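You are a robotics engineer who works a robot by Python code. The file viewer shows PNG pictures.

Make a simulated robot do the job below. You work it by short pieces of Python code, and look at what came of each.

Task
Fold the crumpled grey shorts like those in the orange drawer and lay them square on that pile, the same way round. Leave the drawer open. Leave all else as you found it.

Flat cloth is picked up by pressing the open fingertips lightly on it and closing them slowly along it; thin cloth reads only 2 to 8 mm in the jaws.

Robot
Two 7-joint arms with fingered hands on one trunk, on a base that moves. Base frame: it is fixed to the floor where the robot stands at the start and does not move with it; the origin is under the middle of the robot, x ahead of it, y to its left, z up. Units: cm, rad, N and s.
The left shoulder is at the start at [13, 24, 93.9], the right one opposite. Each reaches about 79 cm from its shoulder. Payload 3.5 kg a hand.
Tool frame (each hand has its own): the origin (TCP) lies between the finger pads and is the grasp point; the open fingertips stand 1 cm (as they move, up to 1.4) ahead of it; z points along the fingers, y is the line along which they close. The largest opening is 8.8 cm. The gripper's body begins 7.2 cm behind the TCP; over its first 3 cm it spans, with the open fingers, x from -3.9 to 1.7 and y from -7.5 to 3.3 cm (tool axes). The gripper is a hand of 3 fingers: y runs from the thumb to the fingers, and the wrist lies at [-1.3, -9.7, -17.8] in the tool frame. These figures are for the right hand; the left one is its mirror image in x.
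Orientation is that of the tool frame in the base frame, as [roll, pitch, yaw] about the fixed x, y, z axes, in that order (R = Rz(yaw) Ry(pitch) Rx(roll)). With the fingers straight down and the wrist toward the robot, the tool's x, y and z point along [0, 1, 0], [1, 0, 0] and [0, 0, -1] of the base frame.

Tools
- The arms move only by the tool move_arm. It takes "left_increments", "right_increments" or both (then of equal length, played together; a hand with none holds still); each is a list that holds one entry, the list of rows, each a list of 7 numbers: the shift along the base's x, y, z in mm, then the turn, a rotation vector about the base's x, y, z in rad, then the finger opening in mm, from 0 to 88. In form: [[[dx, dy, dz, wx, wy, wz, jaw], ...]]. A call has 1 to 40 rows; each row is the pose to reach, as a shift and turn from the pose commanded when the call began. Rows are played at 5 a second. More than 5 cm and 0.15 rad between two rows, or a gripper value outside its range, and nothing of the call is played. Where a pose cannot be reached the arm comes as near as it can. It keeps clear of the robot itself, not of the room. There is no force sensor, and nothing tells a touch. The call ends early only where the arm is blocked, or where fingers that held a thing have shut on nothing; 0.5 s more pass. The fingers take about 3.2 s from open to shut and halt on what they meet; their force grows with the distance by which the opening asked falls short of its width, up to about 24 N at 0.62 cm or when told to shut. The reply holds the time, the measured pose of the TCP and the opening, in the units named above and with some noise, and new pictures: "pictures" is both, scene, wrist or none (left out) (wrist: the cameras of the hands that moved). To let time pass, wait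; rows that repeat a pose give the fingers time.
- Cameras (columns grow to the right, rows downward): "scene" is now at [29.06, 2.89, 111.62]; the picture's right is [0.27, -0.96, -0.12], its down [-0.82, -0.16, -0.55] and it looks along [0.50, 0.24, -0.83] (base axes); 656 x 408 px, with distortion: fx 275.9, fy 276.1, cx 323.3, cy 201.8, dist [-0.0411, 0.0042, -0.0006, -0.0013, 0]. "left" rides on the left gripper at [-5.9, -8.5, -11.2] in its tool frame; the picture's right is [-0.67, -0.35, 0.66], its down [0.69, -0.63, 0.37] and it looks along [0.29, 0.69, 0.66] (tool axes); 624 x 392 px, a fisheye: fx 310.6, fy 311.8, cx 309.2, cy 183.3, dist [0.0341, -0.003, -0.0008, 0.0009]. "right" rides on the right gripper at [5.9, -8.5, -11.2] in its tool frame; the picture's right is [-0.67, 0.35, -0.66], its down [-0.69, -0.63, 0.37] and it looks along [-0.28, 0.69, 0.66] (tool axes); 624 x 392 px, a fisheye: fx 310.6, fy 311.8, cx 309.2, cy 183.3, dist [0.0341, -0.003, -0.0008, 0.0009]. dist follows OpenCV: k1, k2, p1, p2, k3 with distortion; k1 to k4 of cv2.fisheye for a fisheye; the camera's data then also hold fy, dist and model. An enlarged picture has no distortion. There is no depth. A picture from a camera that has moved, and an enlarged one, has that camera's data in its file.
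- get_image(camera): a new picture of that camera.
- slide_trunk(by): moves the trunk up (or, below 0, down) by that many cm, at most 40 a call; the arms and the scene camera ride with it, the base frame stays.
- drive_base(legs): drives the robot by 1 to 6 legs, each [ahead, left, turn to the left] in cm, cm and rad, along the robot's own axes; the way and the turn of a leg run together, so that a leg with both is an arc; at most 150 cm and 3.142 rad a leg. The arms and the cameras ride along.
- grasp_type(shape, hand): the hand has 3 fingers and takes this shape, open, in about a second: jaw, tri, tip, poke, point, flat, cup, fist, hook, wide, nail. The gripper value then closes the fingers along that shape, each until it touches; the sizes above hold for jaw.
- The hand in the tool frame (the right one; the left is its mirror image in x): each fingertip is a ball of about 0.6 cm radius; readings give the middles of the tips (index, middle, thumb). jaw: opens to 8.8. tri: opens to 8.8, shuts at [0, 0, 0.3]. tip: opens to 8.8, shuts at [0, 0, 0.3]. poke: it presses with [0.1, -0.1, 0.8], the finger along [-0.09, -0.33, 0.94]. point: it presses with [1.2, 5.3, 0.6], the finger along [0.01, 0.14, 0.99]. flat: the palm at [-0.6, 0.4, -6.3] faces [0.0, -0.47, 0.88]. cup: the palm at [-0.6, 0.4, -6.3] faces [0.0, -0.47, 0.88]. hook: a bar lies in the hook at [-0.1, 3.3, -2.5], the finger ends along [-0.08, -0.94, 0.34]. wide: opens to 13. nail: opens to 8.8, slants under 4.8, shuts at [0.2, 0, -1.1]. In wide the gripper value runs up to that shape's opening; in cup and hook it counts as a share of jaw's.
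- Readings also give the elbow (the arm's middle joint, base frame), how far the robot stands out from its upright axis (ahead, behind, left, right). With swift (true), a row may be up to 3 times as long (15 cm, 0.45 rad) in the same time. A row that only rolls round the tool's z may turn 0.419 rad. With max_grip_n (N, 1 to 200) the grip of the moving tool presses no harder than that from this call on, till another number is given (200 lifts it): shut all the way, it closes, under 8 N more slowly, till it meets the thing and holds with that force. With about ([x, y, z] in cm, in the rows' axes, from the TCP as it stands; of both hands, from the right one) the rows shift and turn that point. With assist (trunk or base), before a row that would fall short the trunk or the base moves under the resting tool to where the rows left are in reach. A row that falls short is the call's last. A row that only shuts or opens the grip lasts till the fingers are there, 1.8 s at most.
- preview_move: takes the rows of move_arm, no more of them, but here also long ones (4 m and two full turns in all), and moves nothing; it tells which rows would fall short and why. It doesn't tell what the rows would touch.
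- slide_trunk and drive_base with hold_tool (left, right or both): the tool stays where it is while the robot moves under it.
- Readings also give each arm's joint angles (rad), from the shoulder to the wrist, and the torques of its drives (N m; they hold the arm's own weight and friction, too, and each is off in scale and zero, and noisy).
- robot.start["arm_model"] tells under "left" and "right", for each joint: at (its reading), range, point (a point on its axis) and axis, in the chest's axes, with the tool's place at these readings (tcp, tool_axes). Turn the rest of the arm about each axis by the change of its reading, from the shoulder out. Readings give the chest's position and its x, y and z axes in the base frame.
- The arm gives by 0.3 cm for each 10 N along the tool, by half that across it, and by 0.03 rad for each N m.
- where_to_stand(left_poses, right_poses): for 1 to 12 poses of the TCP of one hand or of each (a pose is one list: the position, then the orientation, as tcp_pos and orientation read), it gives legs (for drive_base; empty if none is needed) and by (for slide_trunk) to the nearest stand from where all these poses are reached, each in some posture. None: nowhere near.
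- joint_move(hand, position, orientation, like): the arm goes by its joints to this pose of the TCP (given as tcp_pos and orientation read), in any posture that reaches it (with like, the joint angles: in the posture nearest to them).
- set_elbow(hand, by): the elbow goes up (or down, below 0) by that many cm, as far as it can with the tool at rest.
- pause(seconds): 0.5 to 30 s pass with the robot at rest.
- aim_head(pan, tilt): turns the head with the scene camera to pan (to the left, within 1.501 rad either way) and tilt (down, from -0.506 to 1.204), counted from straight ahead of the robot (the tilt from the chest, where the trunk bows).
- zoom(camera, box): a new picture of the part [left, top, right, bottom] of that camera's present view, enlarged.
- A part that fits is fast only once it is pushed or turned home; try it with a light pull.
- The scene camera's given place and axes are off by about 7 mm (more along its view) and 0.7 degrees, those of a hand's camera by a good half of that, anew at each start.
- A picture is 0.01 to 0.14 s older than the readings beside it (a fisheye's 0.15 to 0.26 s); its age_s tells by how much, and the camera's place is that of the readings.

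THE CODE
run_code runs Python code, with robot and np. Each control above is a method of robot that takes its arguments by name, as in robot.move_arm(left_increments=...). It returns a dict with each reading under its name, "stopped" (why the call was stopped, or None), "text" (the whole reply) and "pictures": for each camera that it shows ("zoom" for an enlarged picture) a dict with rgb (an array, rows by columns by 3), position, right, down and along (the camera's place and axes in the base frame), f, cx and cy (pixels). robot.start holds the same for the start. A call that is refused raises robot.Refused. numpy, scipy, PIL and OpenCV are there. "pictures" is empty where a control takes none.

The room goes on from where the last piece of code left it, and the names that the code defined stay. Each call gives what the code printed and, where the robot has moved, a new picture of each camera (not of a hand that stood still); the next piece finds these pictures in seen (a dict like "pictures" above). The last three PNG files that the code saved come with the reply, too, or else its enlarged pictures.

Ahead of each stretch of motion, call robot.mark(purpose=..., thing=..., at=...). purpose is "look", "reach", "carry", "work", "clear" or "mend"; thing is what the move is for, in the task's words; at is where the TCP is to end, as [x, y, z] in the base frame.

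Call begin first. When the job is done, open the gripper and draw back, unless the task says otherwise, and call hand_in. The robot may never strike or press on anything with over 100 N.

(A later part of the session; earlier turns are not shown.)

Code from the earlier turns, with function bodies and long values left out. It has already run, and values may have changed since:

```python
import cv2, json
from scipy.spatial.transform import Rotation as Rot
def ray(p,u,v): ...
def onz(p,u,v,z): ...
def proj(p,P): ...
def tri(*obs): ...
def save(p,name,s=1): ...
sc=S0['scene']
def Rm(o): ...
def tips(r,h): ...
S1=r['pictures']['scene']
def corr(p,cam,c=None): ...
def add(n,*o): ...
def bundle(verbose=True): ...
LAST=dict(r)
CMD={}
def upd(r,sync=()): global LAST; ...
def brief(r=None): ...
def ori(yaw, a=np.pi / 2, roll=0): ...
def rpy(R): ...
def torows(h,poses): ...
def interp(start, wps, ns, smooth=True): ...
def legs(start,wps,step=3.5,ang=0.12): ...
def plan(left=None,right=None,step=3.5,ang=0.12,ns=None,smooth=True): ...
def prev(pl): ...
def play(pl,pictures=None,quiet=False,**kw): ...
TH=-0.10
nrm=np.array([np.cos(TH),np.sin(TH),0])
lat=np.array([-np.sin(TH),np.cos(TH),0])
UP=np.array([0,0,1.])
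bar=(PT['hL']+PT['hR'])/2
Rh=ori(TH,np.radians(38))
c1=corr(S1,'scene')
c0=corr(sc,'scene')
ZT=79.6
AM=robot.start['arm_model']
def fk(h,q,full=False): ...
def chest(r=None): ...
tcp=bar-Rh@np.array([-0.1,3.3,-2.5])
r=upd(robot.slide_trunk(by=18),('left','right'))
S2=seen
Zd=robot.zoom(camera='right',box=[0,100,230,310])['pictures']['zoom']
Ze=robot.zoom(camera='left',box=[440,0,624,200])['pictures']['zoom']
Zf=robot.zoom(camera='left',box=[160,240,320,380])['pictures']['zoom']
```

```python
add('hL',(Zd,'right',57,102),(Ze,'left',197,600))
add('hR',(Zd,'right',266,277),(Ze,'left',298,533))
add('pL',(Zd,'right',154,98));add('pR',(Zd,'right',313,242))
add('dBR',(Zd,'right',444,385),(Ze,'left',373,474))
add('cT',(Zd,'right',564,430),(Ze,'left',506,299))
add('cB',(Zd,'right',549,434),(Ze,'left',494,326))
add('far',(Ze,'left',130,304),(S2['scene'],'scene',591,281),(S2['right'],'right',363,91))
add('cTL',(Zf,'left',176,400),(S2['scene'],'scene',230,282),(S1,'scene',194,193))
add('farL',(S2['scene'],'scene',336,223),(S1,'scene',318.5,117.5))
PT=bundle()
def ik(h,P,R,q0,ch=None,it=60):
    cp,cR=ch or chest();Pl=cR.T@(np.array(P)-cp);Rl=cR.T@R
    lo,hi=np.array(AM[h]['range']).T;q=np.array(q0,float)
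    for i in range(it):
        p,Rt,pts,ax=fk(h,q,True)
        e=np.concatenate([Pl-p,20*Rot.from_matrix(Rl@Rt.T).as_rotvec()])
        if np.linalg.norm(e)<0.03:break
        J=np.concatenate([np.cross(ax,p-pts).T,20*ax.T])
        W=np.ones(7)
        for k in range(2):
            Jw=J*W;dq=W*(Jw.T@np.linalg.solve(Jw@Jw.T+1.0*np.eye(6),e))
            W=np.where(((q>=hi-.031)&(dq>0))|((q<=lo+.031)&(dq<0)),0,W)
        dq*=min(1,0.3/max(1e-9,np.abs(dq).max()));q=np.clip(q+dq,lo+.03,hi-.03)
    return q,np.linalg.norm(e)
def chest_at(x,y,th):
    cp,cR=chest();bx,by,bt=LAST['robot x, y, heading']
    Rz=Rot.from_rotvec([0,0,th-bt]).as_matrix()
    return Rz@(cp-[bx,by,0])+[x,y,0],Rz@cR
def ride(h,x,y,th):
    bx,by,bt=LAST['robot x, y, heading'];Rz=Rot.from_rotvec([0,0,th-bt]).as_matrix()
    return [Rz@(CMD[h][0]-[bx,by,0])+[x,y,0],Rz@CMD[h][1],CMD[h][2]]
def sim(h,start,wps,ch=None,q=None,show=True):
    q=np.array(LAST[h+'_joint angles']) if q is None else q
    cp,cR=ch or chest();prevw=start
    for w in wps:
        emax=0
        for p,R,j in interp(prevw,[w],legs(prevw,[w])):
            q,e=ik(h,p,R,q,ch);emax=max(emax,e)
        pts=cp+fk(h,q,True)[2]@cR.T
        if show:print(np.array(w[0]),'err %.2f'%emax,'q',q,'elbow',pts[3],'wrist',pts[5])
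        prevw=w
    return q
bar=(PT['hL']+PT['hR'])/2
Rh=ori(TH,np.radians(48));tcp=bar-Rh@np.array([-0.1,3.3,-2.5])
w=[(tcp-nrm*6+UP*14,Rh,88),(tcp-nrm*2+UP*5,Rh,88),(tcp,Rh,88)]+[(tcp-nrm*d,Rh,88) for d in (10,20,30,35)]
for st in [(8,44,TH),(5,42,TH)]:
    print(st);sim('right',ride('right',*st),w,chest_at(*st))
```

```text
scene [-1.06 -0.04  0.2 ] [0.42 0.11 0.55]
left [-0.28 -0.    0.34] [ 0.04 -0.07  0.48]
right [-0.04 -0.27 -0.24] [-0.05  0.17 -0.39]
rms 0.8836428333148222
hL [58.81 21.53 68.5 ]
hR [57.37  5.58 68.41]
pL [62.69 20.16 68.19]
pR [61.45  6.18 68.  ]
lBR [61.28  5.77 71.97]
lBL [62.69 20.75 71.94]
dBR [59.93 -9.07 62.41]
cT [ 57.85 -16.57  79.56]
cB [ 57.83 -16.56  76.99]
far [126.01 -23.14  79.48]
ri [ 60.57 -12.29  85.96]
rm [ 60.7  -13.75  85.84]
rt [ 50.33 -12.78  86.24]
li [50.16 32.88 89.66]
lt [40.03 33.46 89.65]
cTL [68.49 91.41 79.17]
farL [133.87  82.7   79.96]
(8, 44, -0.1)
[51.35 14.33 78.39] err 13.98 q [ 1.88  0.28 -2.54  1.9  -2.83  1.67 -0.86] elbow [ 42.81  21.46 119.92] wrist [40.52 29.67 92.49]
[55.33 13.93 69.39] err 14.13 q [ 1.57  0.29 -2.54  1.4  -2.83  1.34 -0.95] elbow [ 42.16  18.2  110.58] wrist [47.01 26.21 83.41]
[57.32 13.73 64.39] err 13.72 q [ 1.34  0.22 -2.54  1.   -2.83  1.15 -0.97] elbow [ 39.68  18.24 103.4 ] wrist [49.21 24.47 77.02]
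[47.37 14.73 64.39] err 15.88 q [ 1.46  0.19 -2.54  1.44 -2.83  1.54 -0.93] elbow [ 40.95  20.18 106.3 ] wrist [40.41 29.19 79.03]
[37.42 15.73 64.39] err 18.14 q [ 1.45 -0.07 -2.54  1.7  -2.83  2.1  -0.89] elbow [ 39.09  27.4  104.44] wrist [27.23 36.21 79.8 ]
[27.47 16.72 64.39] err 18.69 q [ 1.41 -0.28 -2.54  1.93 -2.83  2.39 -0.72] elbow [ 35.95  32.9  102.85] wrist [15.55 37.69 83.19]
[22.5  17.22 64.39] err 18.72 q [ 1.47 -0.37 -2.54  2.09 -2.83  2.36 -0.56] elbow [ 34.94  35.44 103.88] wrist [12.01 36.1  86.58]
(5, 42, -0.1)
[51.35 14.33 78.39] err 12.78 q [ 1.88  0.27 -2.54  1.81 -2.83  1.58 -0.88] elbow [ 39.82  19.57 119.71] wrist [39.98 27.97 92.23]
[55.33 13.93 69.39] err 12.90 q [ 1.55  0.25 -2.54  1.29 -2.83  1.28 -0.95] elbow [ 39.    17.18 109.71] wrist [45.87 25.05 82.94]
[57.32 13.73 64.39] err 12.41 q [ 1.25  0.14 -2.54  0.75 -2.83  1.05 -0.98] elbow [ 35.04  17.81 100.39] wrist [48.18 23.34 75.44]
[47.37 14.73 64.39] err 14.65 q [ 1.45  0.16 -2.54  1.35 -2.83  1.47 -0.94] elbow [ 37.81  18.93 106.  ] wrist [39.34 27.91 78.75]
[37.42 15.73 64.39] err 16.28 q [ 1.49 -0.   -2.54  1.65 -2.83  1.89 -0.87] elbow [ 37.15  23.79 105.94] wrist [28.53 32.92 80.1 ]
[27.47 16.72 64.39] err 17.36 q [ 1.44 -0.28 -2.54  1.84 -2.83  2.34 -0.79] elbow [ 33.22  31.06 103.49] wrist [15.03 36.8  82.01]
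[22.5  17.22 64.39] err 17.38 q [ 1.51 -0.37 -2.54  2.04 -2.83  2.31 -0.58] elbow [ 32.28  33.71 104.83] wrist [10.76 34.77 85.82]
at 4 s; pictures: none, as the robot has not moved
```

```python
def ik(h,P,R,q0,ch=None,it=40,gain=0.15):
    cp,cR=ch or chest();Pl=cR.T@(np.array(P)-cp);Rl=cR.T@R
    lo,hi=np.array(AM[h]['range']).T;q=np.array(q0,float);mid=(lo+hi)/2;hw=(hi-lo)/2
    for i in range(it):
        p,Rt,pts,ax=fk(h,q,True)
        e=np.concatenate([Pl-p,20*Rot.from_matrix(Rl@Rt.T).as_rotvec()])
        if i>5 and np.linalg.norm(e)<0.03:break
        J=np.concatenate([np.cross(ax,p-pts).T,20*ax.T])
        W=np.ones(7)
        for k in range(2):
            Jw=J*W;dq=W*(Jw.T@np.linalg.solve(Jw@Jw.T+1.0*np.eye(6),e))
            W=np.where(((q>=hi-.031)&(dq>0))|((q<=lo+.031)&(dq<0)),0,W)
        if i<5:
            nv=np.linalg.svd(J)[2][-1];g=-((q-mid)/hw)**5;g[3]=0
            dq=dq+gain*nv*(nv@g)
        dq*=min(1,0.3/max(1e-9,np.abs(dq).max()));q=np.clip(q+dq,lo+.03,hi-.03)
    return q,np.linalg.norm(e)
def sols(h,P,R,ch=None,n=25):
    rng=np.random.default_rng(0);lo,hi=np.array(AM[h]['range']).T;out=[];cp,cR=ch or chest()
    for i in range(n):
        q=rng.uniform(lo,hi)
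        for k in range(4): q,e=ik(h,P,R,q,ch,gain=0.5)
        if e<0.1 and not any(np.abs(q-o).max()<0.5 for o in out): out.append(q)
    for q in out: print(q,'elbow',(cp+fk(h,q,True)[2]@cR.T)[3])
    return out
st=(8,44,TH)
sols('right',tcp,Rh,chest_at(*st));print()
sols('right',tcp-nrm*30,Rh,chest_at(*st));print()
sim('right',ride('right',*st),w,chest_at(*st))
print('fingers down on table, robot-relative')
sols('right',[50,-12,80],ori(0));print()
sols('right',[50,-12,80],ori(0.8));print()
sols('right',[50,-12,80],ori(1.57));print()
```

```text
[ 0.99 -0.37  2.2   1.16 -2.64  1.36  0.3 ] elbow [30.71 29.46 94.4 ]
[ 0.99 -0.37  2.19  1.16  1.27 -1.36 -2.07] elbow [30.65 29.48 94.36]
[ 0.24  0.44 -0.61  1.15 -1.53 -0.62  2.5 ] elbow [15.8   7.98 87.94]
[ 0.23 -0.24  0.59  1.15  1.99 -0.52 -2.13] elbow [16.19 24.95 86.26]
[ 0.53  0.66 -1.29  1.17  1.68  1.08 -1.01] elbow [22.68  3.32 92.63]

[-0.69 -0.01 -0.04  1.6  -0.48  0.68  0.1 ] elbow [-9.61 23.35 92.74]
[-0.63 -0.35  0.35  1.6   2.4  -0.95 -2.16] elbow [-5.08 31.51 92.22]
[-0.07  0.83 -1.36  1.63  1.1   1.6  -1.28] elbow [ 4.34 -0.3  93.41]
[-0.29  0.74 -1.03  1.62 -1.41 -1.31  2.73] elbow [-1.2   2.13 93.52]

[51.35 14.33 78.39] err 13.98 q [ 1.88  0.28 -2.54  1.9  -2.83  1.67 -0.86] elbow [ 42.81  21.46 119.92] wrist [40.52 29.67 92.49]
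[55.33 13.93 69.39] err 14.13 q [ 1.57  0.29 -2.54  1.4  -2.83  1.34 -0.95] elbow [ 42.16  18.2  110.58] wrist [47.01 26.21 83.42]
[57.32 13.73 64.39] err 13.72 q [ 1.34  0.22 -2.54  1.   -2.83  1.15 -0.97] elbow [ 39.68  18.24 103.4 ] wrist [49.21 24.47 77.02]
[47.37 14.73 64.39] err 15.88 q [ 1.46  0.19 -2.54  1.44 -2.83  1.54 -0.93] elbow [ 40.95  20.18 106.3 ] wrist [40.41 29.19 79.03]
[37.42 15.73 64.39] err 18.10 q [ 1.44 -0.08 -2.54  1.68 -2.83  2.12 -0.9 ] elbow [ 38.98  27.52 104.28] wrist [27.24 36.41 79.6 ]
[27.47 16.72 64.39] err 18.55 q [ 1.41 -0.29 -2.54  1.89 -2.83  2.41 -0.77] elbow [ 35.79  33.03 102.7 ] wrist [16.01 38.31 82.55]
[22.5  17.22 64.39] err 18.78 q [ 1.46 -0.37 -2.54  2.08 -2.83  2.36 -0.57] elbow [ 34.92  35.42 103.81] wrist [12.01 36.18 86.48]
fingers down on table, robot-relative
[ 1.16  0.83 -1.43  1.85  0.9  -1.41  1.95] elbow [ 31.05 -38.86 106.99]
[ 1.75  0.69 -2.18  1.84 -2.83  1.02 -1.26] elbow [ 36.06 -31.14 119.87]
[ 0.62  0.52 -0.7   1.84  2.83  1.71 -2.74] elbow [ 22.33 -35.15  92.96]
[ 0.45  0.21 -0.39  1.83  0.54 -1.76  1.09] elbow [ 17.57 -27.92  88.11]
[ 0.35 -0.27 -0.    1.82  2.33  1.65  2.68] elbow [ 13.43 -15.05  87.79]

[ 0.6   0.59 -0.55  1.73 -2.72  1.34  2.7 ] elbow [ 21.8  -37.44  93.84]
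[ 1.47  0.94 -1.85  1.75 -2.43  0.44 -2.38] elbow [ 32.52 -39.46 115.23]
[ 1.91  0.63 -2.54  1.73  2.45  0.33 -0.44] elbow [ 35.99 -28.93 123.78]
[ 0.48  0.29 -0.24  1.72  1.1  -1.62  0.15] elbow [ 18.93 -30.64  89.28]
[ 1.49  0.93 -1.87  1.75  0.92 -0.43  1.  ] elbow [ 32.62 -39.32 115.46]
[ 0.51 -0.31  0.33  1.72  2.65  1.94  1.59] elbow [ 17.23 -14.45  89.34]

[ 1.74 -0.37  2.31  1.4  -0.43 -1.9  -1.85] elbow [ 31.26  -6.37 111.55]
[ 0.95  0.76 -0.95  1.41 -1.84  1.24  1.8 ] elbow [ 28.68 -38.88 102.3 ]
[ 1.74 -0.37  2.31  1.4   1.5   1.9   0.08] elbow [ 31.26  -6.36 111.56]
[ 1.82  0.62 -2.49  1.4  -2.49 -0.62 -1.98] elbow [ 36.36 -29.28 121.14]
[ 0.88  0.7  -0.81  1.4   1.92 -1.36 -0.62] elbow [ 27.79 -38.08 100.2 ]
[ 0.69  0.37 -0.28  1.39  1.7  -1.86 -0.51] elbow [ 24.67 -31.58  93.26]
[ 1.5   0.84 -1.87  1.41 -0.81  0.66  1.61] elbow [ 33.88 -36.97 114.81]
[ 0.78 -0.25  0.57  1.4   2.34  2.54  0.5 ] elbow [ 23.71 -15.25  92.81]
at 4 s; pictures: none, as the robot has not moved
```

```python
def drive_to(x,y,th,**kw):
    bx,by,bt=LAST['robot x, y, heading'];d=np.array([x-bx,y-by]);dt=th-bt
    c,s=np.cos(bt),np.sin(bt);l=np.array([c*d[0]+s*d[1],-s*d[0]+c*d[1]])
    if abs(dt)>1e-4:
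        A=np.array([[np.sin(dt),-(1-np.cos(dt))],[1-np.cos(dt),np.sin(dt)]])/dt;l=np.linalg.solve(A,l)
    r=upd(robot.drive_base(legs=[[float(l[0]),float(l[1]),float(dt)]],**kw),('left','right'));brief(r);return r
robot.mark(purpose="reach",thing="orange drawer handle",at=[float(x) for x in tcp])
drive_to(8,43,TH)
r=upd(robot.aim_head(pan=-0.45,tilt=0.8))
S3=r['pictures']['scene']
print(proj(corr(S3,'scene'),[PT['hL'],PT['hR'],PT['cT']]))
prev({'right':w})
```

```text
t 7.3 stopped None
left [55.61, 71.47, 107.83] [3.142, 0.0, 1.48] w 8.78 q [-0.07, 2.225, 0.229, 2.122, 1.85, -0.864, 1.096] elb [22.6, 88.7, 133.7]
right [62.0, 24.4, 104.24] [3.142, 0.002, 1.477] w 8.78 q [1.805, 1.042, -1.485, 1.848, -2.37, 1.435, -2.234] elb [35.6, 0.49, 125.6]
base [7.6, 42.3, -0.096] trunk [-23.7, 21.8] chest [8.84, 42.28, 115.99] out [62.0, 23.0, 56.0, 46.0]
[[287.1  225.13]
 [337.66 206.48]
 [403.3  153.64]]
right hand would fall short: row 1, 2, 3, 4, 5, 6, 7 (row 1: joint 5 at its end (1 is at the shoulder); short by 20.7 cm and 0.506 rad; the last pose is in reach with the trunk moved by -15.0 cm; with assist the robot looks for a place from which the rows are in reach)
right fingertips at the last pose, as now bent (base frame): [[26.2, 17.2, 67.7], [26.2, 15.8, 67.7], [18.8, 17.5, 61.1]]
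at 9 s; pictures: scene, right, left
```

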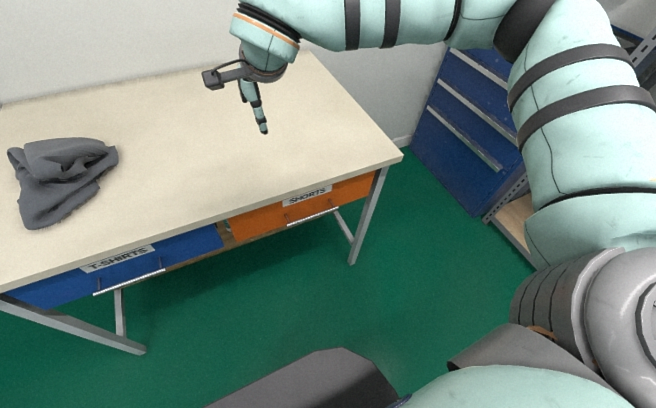

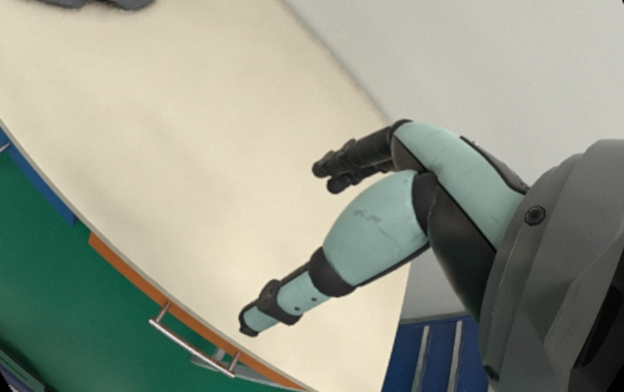

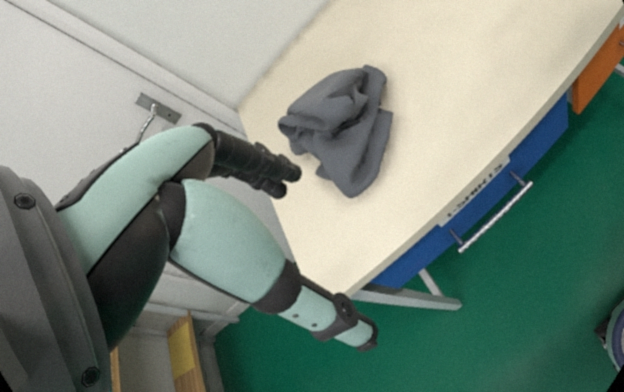

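```python
Zg=robot.zoom(camera='right',box=[120,270,280,392])['pictures']['zoom']
Zh=robot.zoom(camera='scene',box=[0,120,140,245])['pictures']['zoom']
Zi=robot.zoom(camera='left',box=[255,50,415,210])['pictures']['zoom']
cp,cR=chest();q0=np.array(LAST['right_joint angles'])
Ppre=np.array([50,13,84.]);
qg,e=ik('right',tcp,Rh,[0.53,0.66,-1.29,1.17,1.68,1.08,-1.01],gain=0)
qp=sim('right',[tcp,Rh,88],[(tcp+UP*5-nrm*2,Rh,88),(Ppre,Rh,88)],q=qg)
sim('right',[tcp,Rh,88],[(tcp-nrm*d,Rh,88) for d in (10,20,30)],q=qg)
for s in np.linspace(0,1,11):
    P,RT,pts,ax=fk('right',q0+(qp-q0)*s,True);print(round(s,1),cp+cR@P,'wrist',cp+cR@pts[5],'z',(cR@RT)[:,2])
c3=corr(S3,'scene')
for z in (25,45,60):print(onz(c3,343,348,z),onz(c3,207,406,z),onz(c3,400,395,z))
```

```text
[55.33 13.93 69.39] err 0.00 q [ 0.46  0.77 -1.19  1.5   1.78  1.12 -1.28] elbow [20.07 -1.18 93.93] wrist [36.2  14.57 76.12]
[50. 13. 84.] err 0.00 q [ 0.37  1.14 -1.06  2.18  2.    1.32 -1.68] elbow [ 16.12  -8.46 101.65] wrist [30.87 13.64 90.73]
[47.37 14.73 64.39] err 0.00 q [ 0.3   0.73 -1.24  1.45  1.53  1.24 -1.2 ] elbow [15.49 -0.12 91.69] wrist [28.24 15.37 71.12]
[37.42 15.73 64.39] err 0.00 q [ 0.07  0.77 -1.22  1.6   1.32  1.36 -1.26] elbow [ 8.44 -0.89 91.87] wrist [18.29 16.37 71.12]
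[27.47 16.72 64.39] err 0.00 q [-0.15  0.77 -1.23  1.63  1.07  1.49 -1.27] elbow [ 1.84 -0.31 92.82] wrist [ 8.34 17.37 71.12]
0.0 [ 61.61  24.31 104.57] wrist [ 51.74  23.98 122.3 ] z [ 0.01 -0.   -1.  ]
0.1 [52.32 27.51 98.23] wrist [ 51.43  22.66 117.91] z [-0.44  0.28 -0.85]
0.2 [43.47 31.19 97.43] wrist [ 50.62  21.38 113.69] z [-0.71  0.53 -0.46]
0.3 [ 37.53  34.18 101.03] wrist [ 49.33  20.14 109.69] z [-0.73  0.68  0.05]
0.4 [ 35.88  35.49 106.68] wrist [ 47.61  18.95 105.96] z [-0.48  0.71  0.51]
0.5 [ 38.48  34.55 111.64] wrist [ 45.51  17.84 102.52] z [-0.05  0.61  0.79]
0.6 [ 43.91  31.35 113.54] wrist [43.07 16.81 99.41] z [0.42 0.42 0.8 ]
0.7 [ 49.88  26.49 111.07] wrist [40.33 15.87 96.66] z [0.81 0.19 0.56]
0.8 [ 53.96  21.02 104.28] wrist [37.35 15.02 94.29] z [0.99 0.   0.13]
0.9 [54.26 16.16 94.53] wrist [34.18 14.28 92.31] z [ 0.93 -0.1  -0.35]
1.0 [50. 13. 84.] wrist [30.87 13.64 90.73] z [ 0.67 -0.07 -0.74]
[27.62 17.4  25.  ] [35.49 64.5  25.  ] [ 5.55  8.82 25.  ]
[26.38 20.94 45.  ] [32.81 59.46 45.  ] [ 8.33 13.93 45.  ]
[25.45 23.6  60.  ] [30.81 55.69 60.  ] [10.41 17.76 60.  ]
at 9 s; pictures: 033_zoom.png, 034_zoom.png, 035_zoom.png
```

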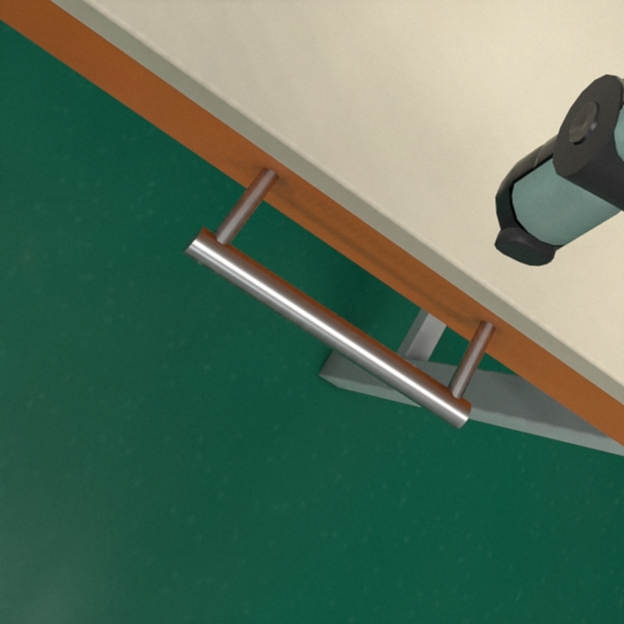

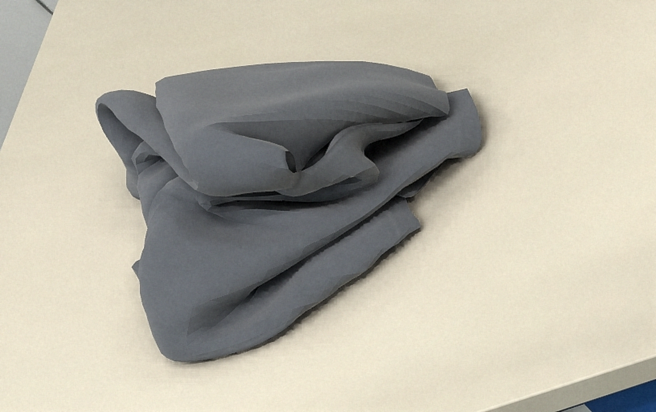

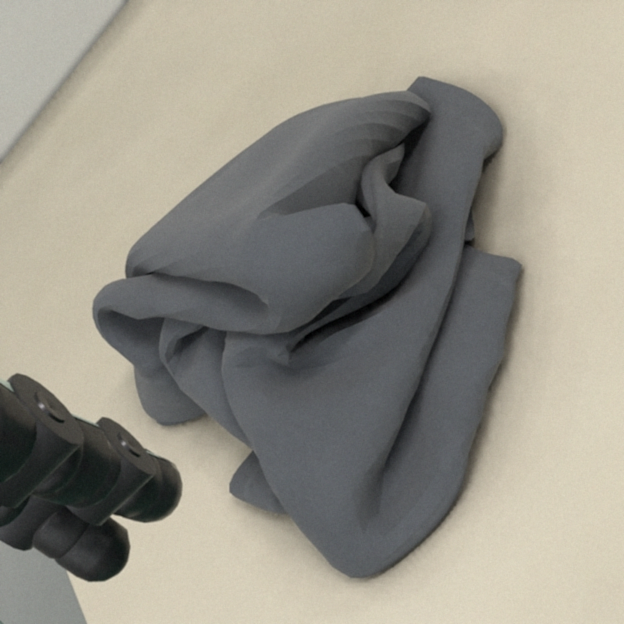

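```python
add('hL',(Zg,'right',197,240));add('hR',(Zg,'right',466,417));add('pL',(Zg,'right',271,175));add('pR',(Zg,'right',489,326))
PT=bundle(False);bar=(PT['hL']+PT['hR'])/2;print(bar)
robot.mark(purpose="reach",thing="orange drawer handle",at=[float(x) for x in tcp])
try:
    r=upd(robot.joint_move(hand='right',position=[float(x) for x in Ppre],orientation=[float(x) for x in rpy(Rh)],like=[float(x) for x in qp]),('right',));brief(r)
    r=upd(robot.grasp_type(shape='hook',hand='right'));print(r['right_fingertips'],r['right_gripper_width'])
except robot.Refused as e: print(e)
```

```text
[57.93 13.5  68.73]
t 13.8 stopped None
left [55.58, 71.37, 107.88] [3.14, 0.0, 1.48] w 8.78 q [-0.079, 2.231, 0.232, 2.119, 1.85, -0.857, 1.094] elb [22.7, 88.6, 133.8]
right [50.05, 12.96, 84.03] [2.409, -0.003, 1.47] w 8.78 q [0.361, 1.145, -1.047, 2.194, 1.995, 1.316, -1.681] elb [15.9, -8.5, 101.7]
base [7.6, 42.29, -0.096] trunk [-23.7, 21.8] chest [8.71, 42.19, 116.01] out [51.0, 23.0, 55.0, 57.0]
[[0.75, 2.83, -1.43], [-0.86, 3.18, -0.8], [4.05, 4.02, -3.52]] 4.0
at 15 s; pictures: scene, right
```

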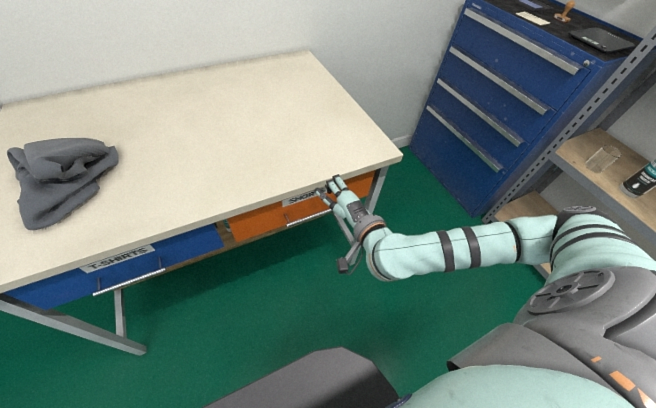

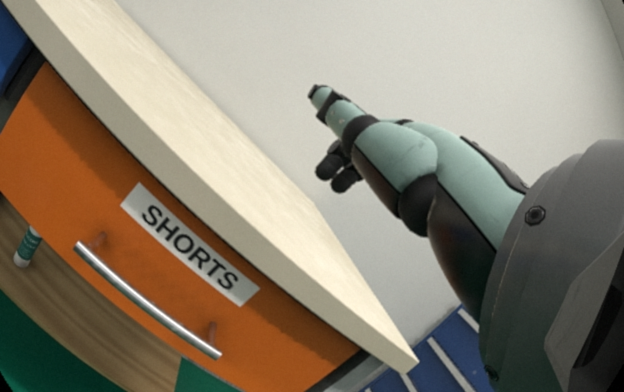

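```python
Zj=robot.zoom(camera='right',box=[40,170,280,392])['pictures']['zoom']
Zk=robot.zoom(camera='scene',box=[295,165,395,235])['pictures']['zoom']
Zl=robot.zoom(camera='right',box=[280,60,460,240])['pictures']['zoom']
print(proj(corr(Zj,'right'),[PT['hL'],PT['hR'],PT['pL'],PT['pR']]))
Rh=ori(TH,np.radians(34));tcp=bar-Rh@np.array([-0.1,3.3,-2.5])
w=[(tcp-nrm*2+UP*7,Rh,88),(tcp+nrm*0.9+UP*2.6,Rh,88),(tcp+nrm*0.9,Rh,88)]+[(tcp-nrm*d,Rh,88) for d in (5,10,15,20,25,30)]
prev({'right':w});
```

```text
[[233.67 181.09]
 [511.18 365.42]
 [299.47 162.93]
 [503.61 307.74]]
right hand would fall short: row 8, 9 (row 8: the arm would meet the robot's body; short by 5.2 cm and 0.0 rad; the last pose is in reach with the trunk moved by -20.0 cm; with assist the robot looks for a place from which the rows are in reach)
right fingertips at the last pose, as now bent (base frame): [[28.7, 17.3, 67.7], [29.3, 15.6, 67.7], [28.1, 20.8, 69.9]]
at 15 s; pictures: scene, 039_zoom.png, 040_zoom.png, 041_zoom.png
```

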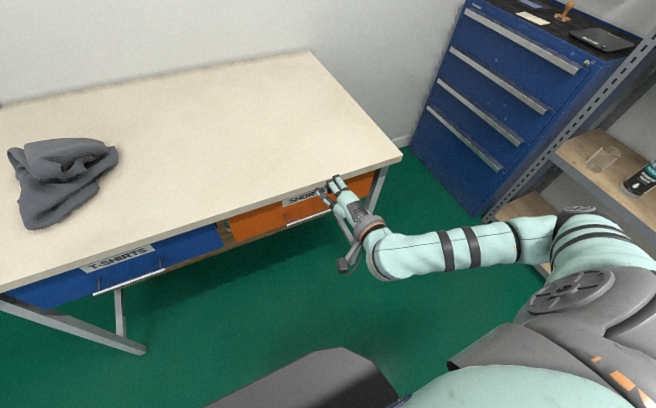

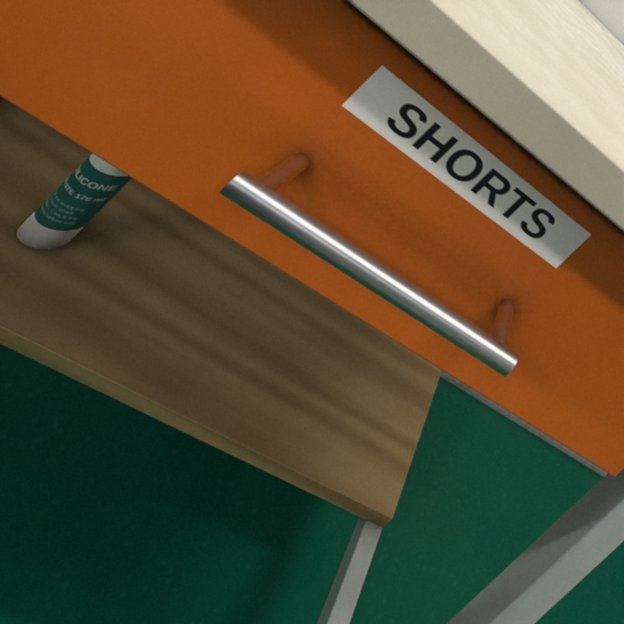

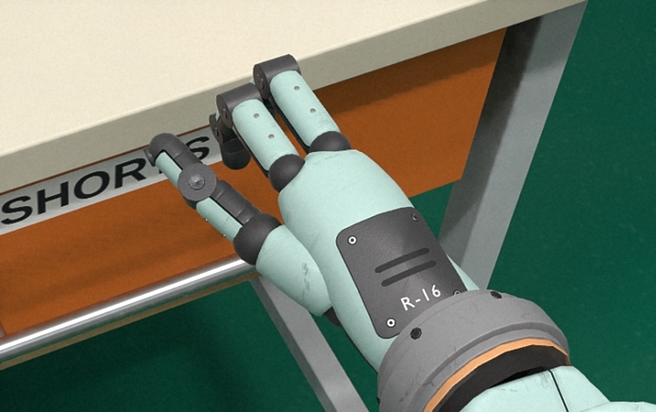

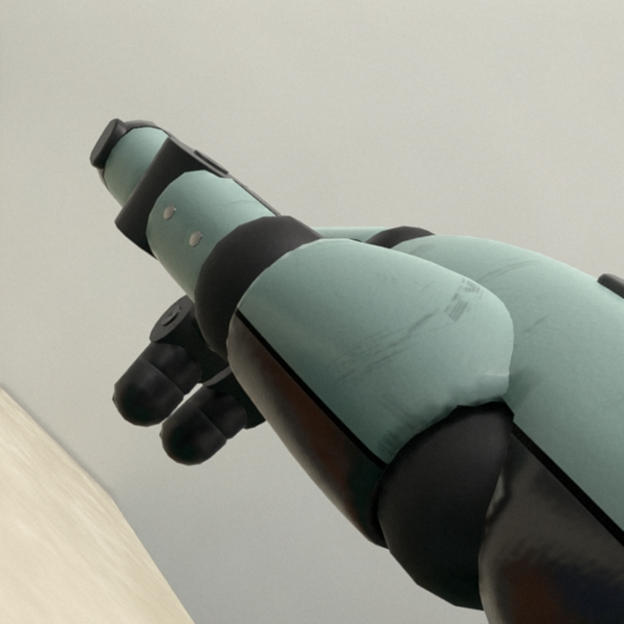

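```python
add('hL',(Zj,'right',230,184));add('hR',(Zj,'right',512,368));add('pL',(Zj,'right',301,162));add('pR',(Zj,'right',505,306));add('lBL',(Zj,'right',342,105));add('lBR',(Zj,'right',557,268))
PT=bundle(False);bar=(PT['hL']+PT['hR'])/2;print(bar,(PT['pL']+PT['pR'])/2, PT['cT'],PT['cTL'])
tcp=bar-Rh@np.array([-0.1,3.3,-2.5])+UP*0.1
robot.mark(purpose="reach",thing="orange drawer handle",at=[float(x) for x in tcp])
r=play(plan(right=[(tcp-nrm*2+UP*7,Rh,88),(tcp+nrm*0.8+UP*2.6,Rh,88),(tcp+nrm*0.8,Rh,88)],ns=[5,3,3]),pictures='wrist')
Zl=robot.zoom(camera='right',box=[240,40,440,240])['pictures']['zoom']
Zk=robot.zoom(camera='scene',box=[270,185,360,250])['pictures']['zoom']
print(tips(r,'right'))
```

```text
[57.82 13.54 68.59] [61.74 13.12 68.37] [ 57.49 -16.44  79.8 ] [68.61 91.67 79.09]
t 18.7 stopped None
left [55.55, 71.46, 107.86] [3.14, 0.0, 1.48] w 8.78 q [-0.077, 2.229, 0.232, 2.119, 1.85, -0.859, 1.094] elb [22.6, 88.6, 133.8]
right [58.79, 13.58, 64.55] [2.161, 0.001, 1.472] w 4.0 q [0.522, 0.443, -1.225, 0.794, 1.248, 1.285, -0.796] elb [23.1, 7.6, 89.9]
base [7.6, 42.29, -0.096] trunk [-23.7, 21.8] chest [8.7, 42.28, 116.02] out [56.0, 23.0, 55.0, 40.0]
[[59.25 14.29 67.7 ]
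 [59.61 12.61 67.68]
 [58.45 17.72 69.98]]
at 19 s; pictures: scene, right, 045_zoom.png, 046_zoom.png
```

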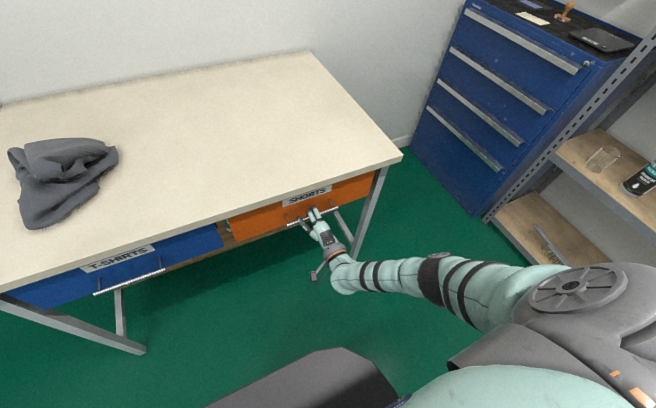

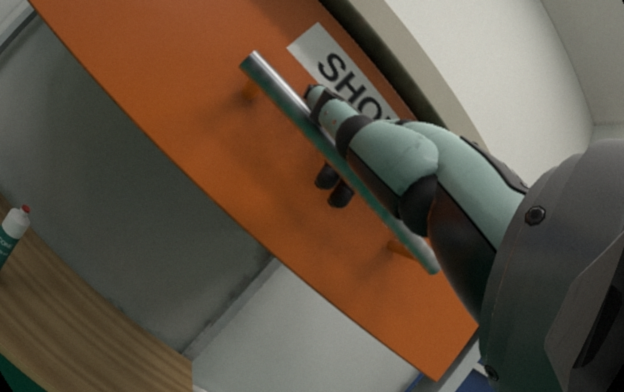

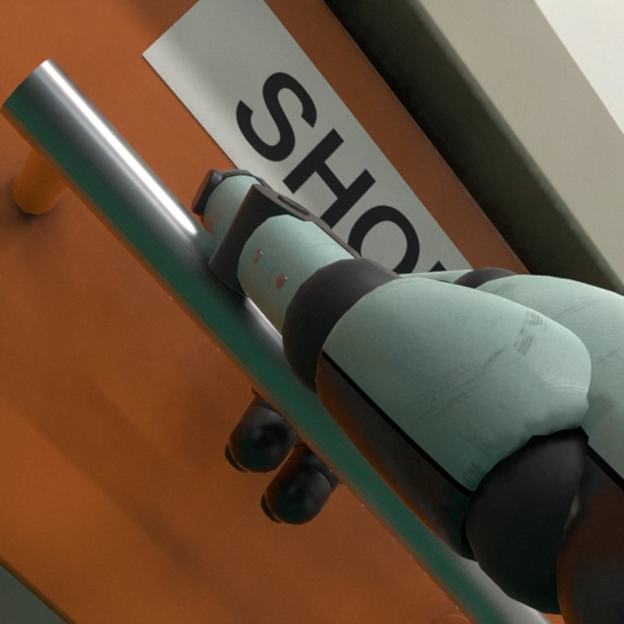

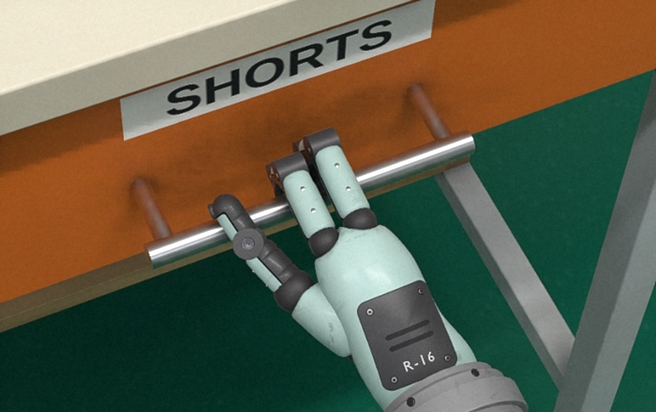

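```python
off=np.array([-0.1,3.3,-2.5])
def hookpose(d,dy,a=34):
    R=ori(TH+dy,np.radians(a));return (bar+UP*0.1-nrm*d-R@off,R,88)
for dy in(0.2,0.35):
    ds=[5,10,15,20,23,26,29,32,35]
    prev({'right':[hookpose(d,dy*min(1,d/22)) for d in ds]})
```

```text
every row is in reach
right fingertips at the last pose, as now bent (base frame): [[23.5, 17.9, 67.6], [24.2, 16.4, 67.6], [22.1, 21.2, 69.9]]
every row is in reach
right fingertips at the last pose, as now bent (base frame): [[23.4, 18.0, 67.6], [24.3, 16.6, 67.6], [21.4, 21.0, 69.9]]
at 19 s; pictures: scene
```

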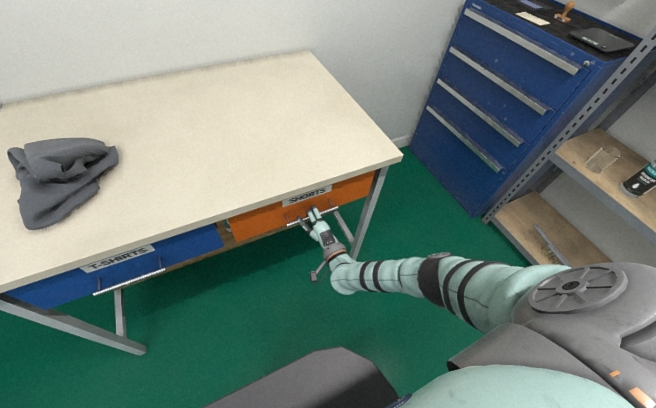

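```python
robot.mark(purpose="work",thing="orange drawer",at=[float(x) for x in hookpose(26,0.2)[0]])
ds=[0,0.8,2,4,6.5,9,11.5,14,16.5,19,21,23,24.5,25.5,26]
r=play({'right':[hookpose(d,0.2*min(1,d/22)) for d in ds]},pictures='both')
print(r['right_fingertips'],r['right_joint torques'])
Zk=robot.zoom(camera='scene',box=[220,160,420,310])['pictures']['zoom']
```

```text
t 22.0 stopped None
left [55.66, 71.38, 107.83] [3.142, 0.0, 1.48] w 8.78 q [-0.07, 2.227, 0.23, 2.121, 1.854, -0.864, 1.094] elb [22.6, 88.7, 133.6]
right [32.57, 16.13, 64.46] [2.175, -0.001, 1.661] w 4.0 q [0.044, 0.75, -1.351, 1.372, 0.819, 1.635, -1.065] elb [7.5, -0.4, 91.6]
base [7.6, 42.29, -0.096] trunk [-23.7, 21.8] chest [8.85, 42.19, 115.94] out [52.0, 23.0, 55.0, 50.0]
[[0.75, 2.83, -1.43], [-0.89, 3.11, -0.98], [4.27, 3.98, -3.48]] [-5.3, 4.03, -4.09, 2.35, -1.0, -1.07, 0.03]
at 22 s; pictures: scene, right, 052_zoom.png
```

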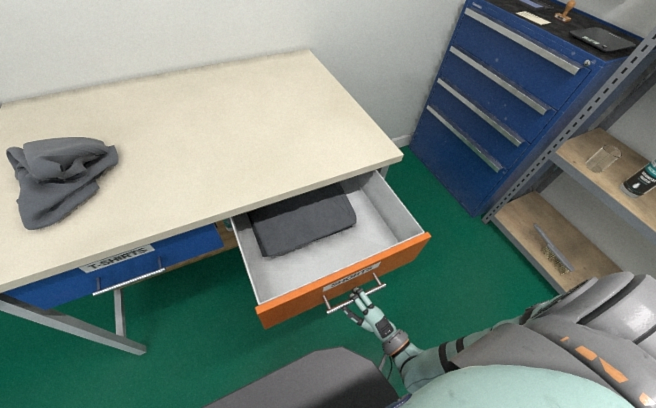

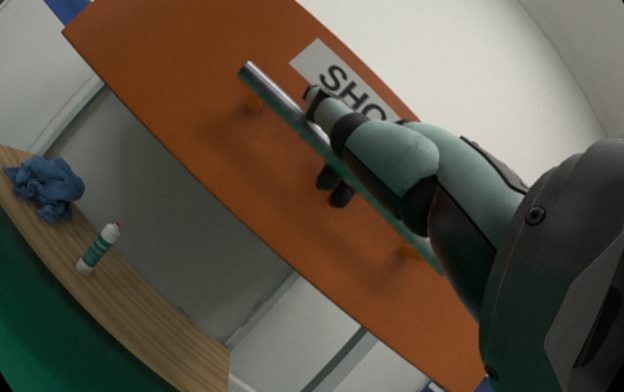

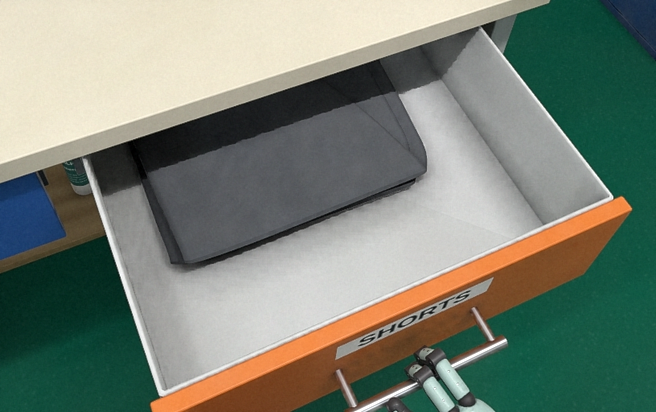

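```python
O=np.array([PT['cT'][0],PT['cT'][1],0])
def T(P): P=np.array(P)-O;return np.array([P@nrm,P@lat,P[2]])   # table frame: depth from front edge, left from right corner, height
def W(d,l,z): return O+nrm*d+lat*l+UP*z
ck=corr(Zk,'scene')
for n,(u,v),z in [('pileFL',(183,262),66),('pileFR',(427,172),66),('pile backL',(133,145),66),('pile backR',(381,62),66),('floorFR',(543,224),63.5),('rimFR',(611,198),75),('rimFL',(162,396),75),('rimL',(84,158),75),('rimR',(483,27),75),('barL',(345,409),68.6),('barR',(506,342),68.6)]:
    print(n,T(onz(ck,u,v,z)))
print(T(bar),T(PT['cTL']),T(PT['far']),T(PT['farL']),T([7.6,42.3,0]))
Zm=robot.zoom(camera='scene',box=[235,175,365,265])['pictures']['zoom']
Zn=robot.zoom(camera='left',box=[500,240,624,392])['pictures']['zoom']
```

```text
pileFL [-8.1  45.95 66.  ]
pileFR [-8.66 18.54 66.  ]
pile backL [ 7.23 46.46 66.  ]
pile backR [ 7.24 15.94 66.  ]
floorFR [-18.32   9.04  63.5 ]
rimFR [-22.46   8.03  75.  ]
rimFL [-22.49  51.43  75.  ]
rimL [ 1.16 51.39 75.  ]
rimR [ 0.91  7.57 75.  ]
barL [-27.84  37.95  68.6 ]
barR [-28.67  22.07  68.6 ]
[-2.67 29.86 68.59] [  0.27 108.68  79.09] [68.23  0.12 79.62] [ 66.11 106.17  79.94] [-55.51  53.46   0.  ]
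at 22 s; pictures: 054_zoom.png, 055_zoom.png
```

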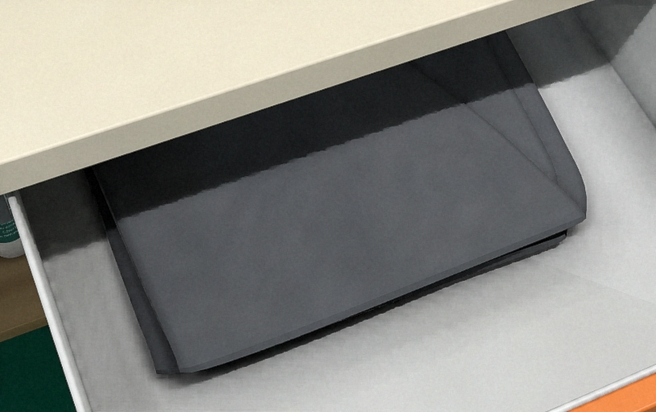

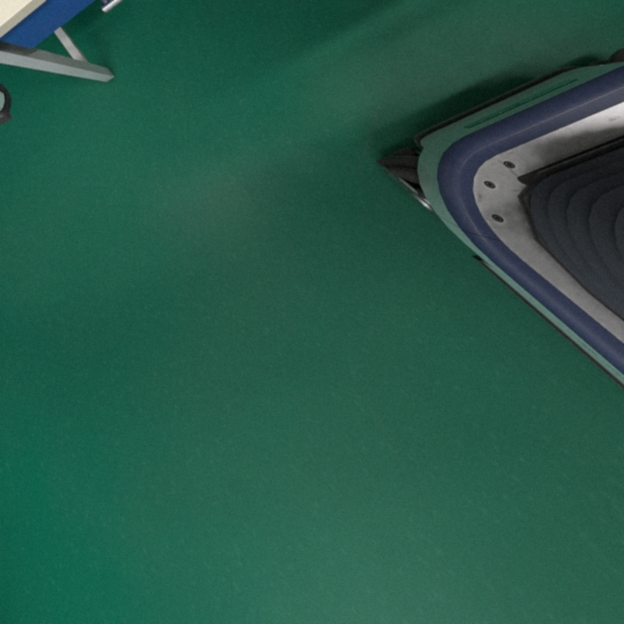

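```python
cn=corr(Zn,'left')
def B(P):
    bx,by,bt=LAST['robot x, y, heading'];d=np.array(P)-[bx,by,0];return Rot.from_rotvec([0,0,-bt]).apply(d)
for z in(15,25,35):
    print(z,'base corner',B(onz(cn,425,150,z)),'bellows',B(onz(cn,523,190,z)),B(onz(cn,622,315,z)),B(onz(cn,622,140,z)))
c3=corr(S3,'scene');print(B(c3['position']))
for z in(60,80,100,115):print(z,B(onz(c3,343,348,z)),B(onz(c3,207,406,z)),B(onz(c3,400,395,z)))
```

```text
15 base corner [21.86 13.24 15.  ] bellows [14.61  9.22 15.  ] [ 2.92 14.31 15.  ] [15.57 -3.66 15.  ]
25 base corner [23.29 14.62 25.  ] bellows [16.73 10.98 25.  ] [ 6.17 15.58 25.  ] [17.6  -0.66 25.  ]
35 base corner [24.71 15.99 35.  ] bellows [18.85 12.74 35.  ] [ 9.42 16.85 35.  ] [19.63  2.34 35.  ]
[ 13.57  -3.98 134.74]
60 [ 19.49 -16.81  60.  ] [21.78 15.61 60.  ] [  5.08 -24.05  60.  ]
80 [ 17.9  -13.38  80.  ] [19.58 10.36 80.  ] [  7.35 -18.68  80.  ]
100 [ 16.32  -9.95 100.  ] [ 17.38   5.12 100.  ] [  9.62 -13.31 100.  ]
115 [ 15.13  -7.37 115.  ] [ 15.73   1.19 115.  ] [ 11.32  -9.28 115.  ]
at 22 s; pictures: none, as the robot has not moved
```

```python
robot.mark(purpose="work",thing="orange drawer",at=[float(x) for x in hookpose(42,0.2)[0]])
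r=upd(robot.drive_base(legs=[[-15,4,0]],hold_tool='right'),('left','right'));brief(r)
if not r['stopped']:
    pl={'right':[hookpose(d,0.2) for d in [26.5,27.5,29,30.5,32,33.5,35,36,37,38,39,40,41,42]]}
    r=play(pl,pictures='both')
    print(r['right_fingertips'],r['right_joint torques'],T(r['right_tcp_pos']))
Zk=robot.zoom(camera='scene',box=[200,150,400,300])['pictures']['zoom']
```

```text
t 25.6 stopped None
left [41.27, 76.75, 107.84] [3.142, 0.0, 1.478] w 8.78 q [-0.077, 2.229, 0.23, 2.121, 1.848, -0.859, 1.096] elb [8.2, 94.1, 133.8]
right [32.6, 16.17, 64.48] [2.176, -0.002, 1.664] w 3.98 q [0.349, 0.747, -1.368, 1.148, 1.063, 1.426, -0.782] elb [2.1, 4.9, 92.4]
base [-6.69, 47.51, -0.095] trunk [-23.7, 21.7] chest [-5.6, 47.63, 116.05] out [52.0, 25.0, 55.0, 48.0]
t 28.8 stopped None
left [41.26, 76.71, 107.86] [3.142, 0.0, 1.478] w 8.78 q [-0.075, 2.229, 0.23, 2.121, 1.85, -0.86, 1.096] elb [8.2, 94.1, 133.7]
right [16.64, 17.69, 64.51] [2.18, 0.001, 1.662] w 4.0 q [0.024, 0.82, -1.354, 1.346, 0.785, 1.677, -0.993] elb [-7.6, 3.5, 93.1]
base [-6.68, 47.51, -0.095] trunk [-23.7, 21.7] chest [-5.6, 47.59, 116.01] out [52.0, 25.0, 55.0, 51.0]
[[0.75, 2.83, -1.43], [-0.89, 3.11, -0.98], [4.27, 3.98, -3.48]] [-4.86, 5.73, -3.11, 2.99, -1.49, -0.22, 0.15] [-44.06  29.88  64.51]
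at 29 s; pictures: scene, right, left, 058_zoom.png
```

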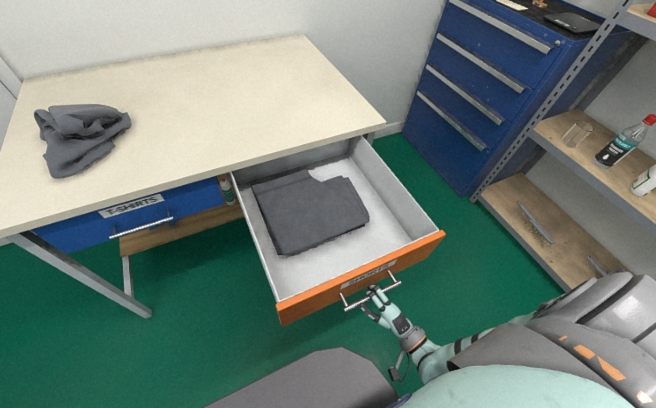

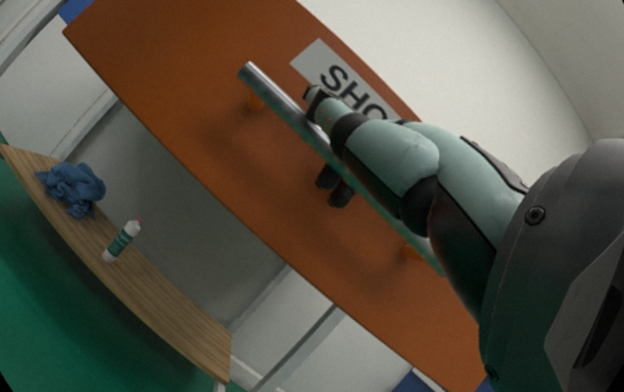

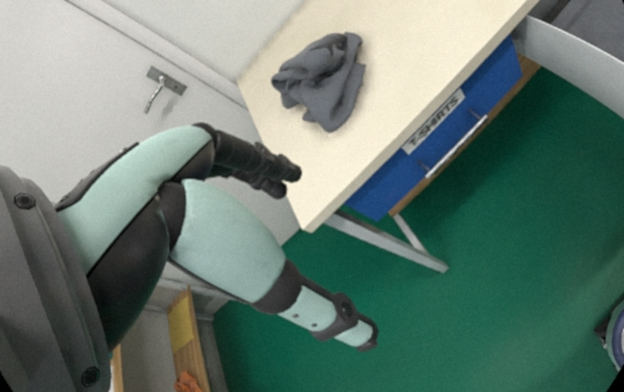

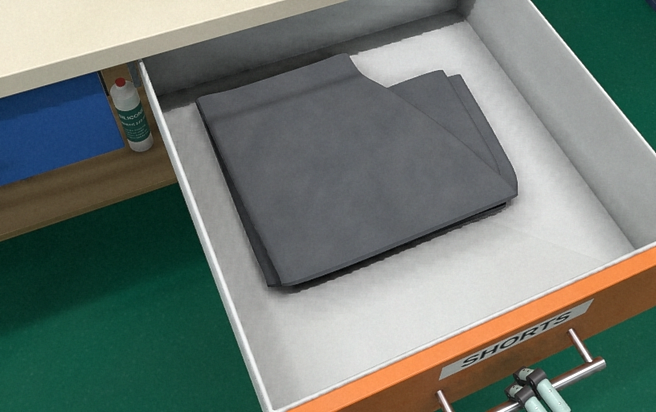

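```python
def zoom(cam,box): 
    p=robot.zoom(camera=cam,box=[int(round(b)) for b in box])['pictures']['zoom'];return corr(p,cam)
def topdown(p,d0,d1,l0,l1,z,s=12,grid=5,gamma=1.0):
    # picture: up = deeper into table, left = robot's left
    ds=np.arange(d1,d0,-1/s);ls=np.arange(l1,l0,-1/s)
    D,L=np.meshgrid(ds,ls,indexing='ij')
    P=O+D[...,None]*nrm+L[...,None]*lat+UP*z
    uv=proj(p,P.reshape(-1,3)).reshape(*D.shape,2).astype(np.float32)
    im=cv2.remap(np.asarray(p['rgb'],np.uint8),uv[...,0],uv[...,1],cv2.INTER_CUBIC)
    if gamma!=1: im=(255*(im/255.)**gamma).astype(np.uint8)
    im=np.ascontiguousarray(im)
    if grid:
        for d in np.arange(np.ceil(d0/grid)*grid,d1,grid):
            y=int((d1-d)*s);cv2.putText(im,'%d'%d,(2,y+4),0,0.4,(255,0,0),1)
            for l in np.arange(np.ceil(l0/grid)*grid,l1,grid): cv2.circle(im,(int((l1-l)*s),y),1,(255,0,0),-1)
        for l in np.arange(np.ceil(l0/grid)*grid,l1,grid): cv2.putText(im,'%d'%l,(int((l1-l)*s)-8,12),0,0.4,(255,0,0),1)
    return im
def enh(p,lo=30,hi=150):
    im=p['rgb'] if isinstance(p,dict) else p
    return np.clip((np.asarray(im,float)-lo)/(hi-lo)*255,0,255).astype(np.uint8)
Pk=zoom('scene',[240,160,385,262]);Pk1=zoom('scene',[295,162,385,235]);Pk2=zoom('scene',[243,175,343,262])
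save(enh(topdown(Pk,-30,5,10,52,66,s=22)),'a.png');save(enh(Pk1),'b.png',1.6);save(enh(Pk2),'c.png',1.6)
```

```text
at 29 s; pictures: a.png, b.png, c.png
```

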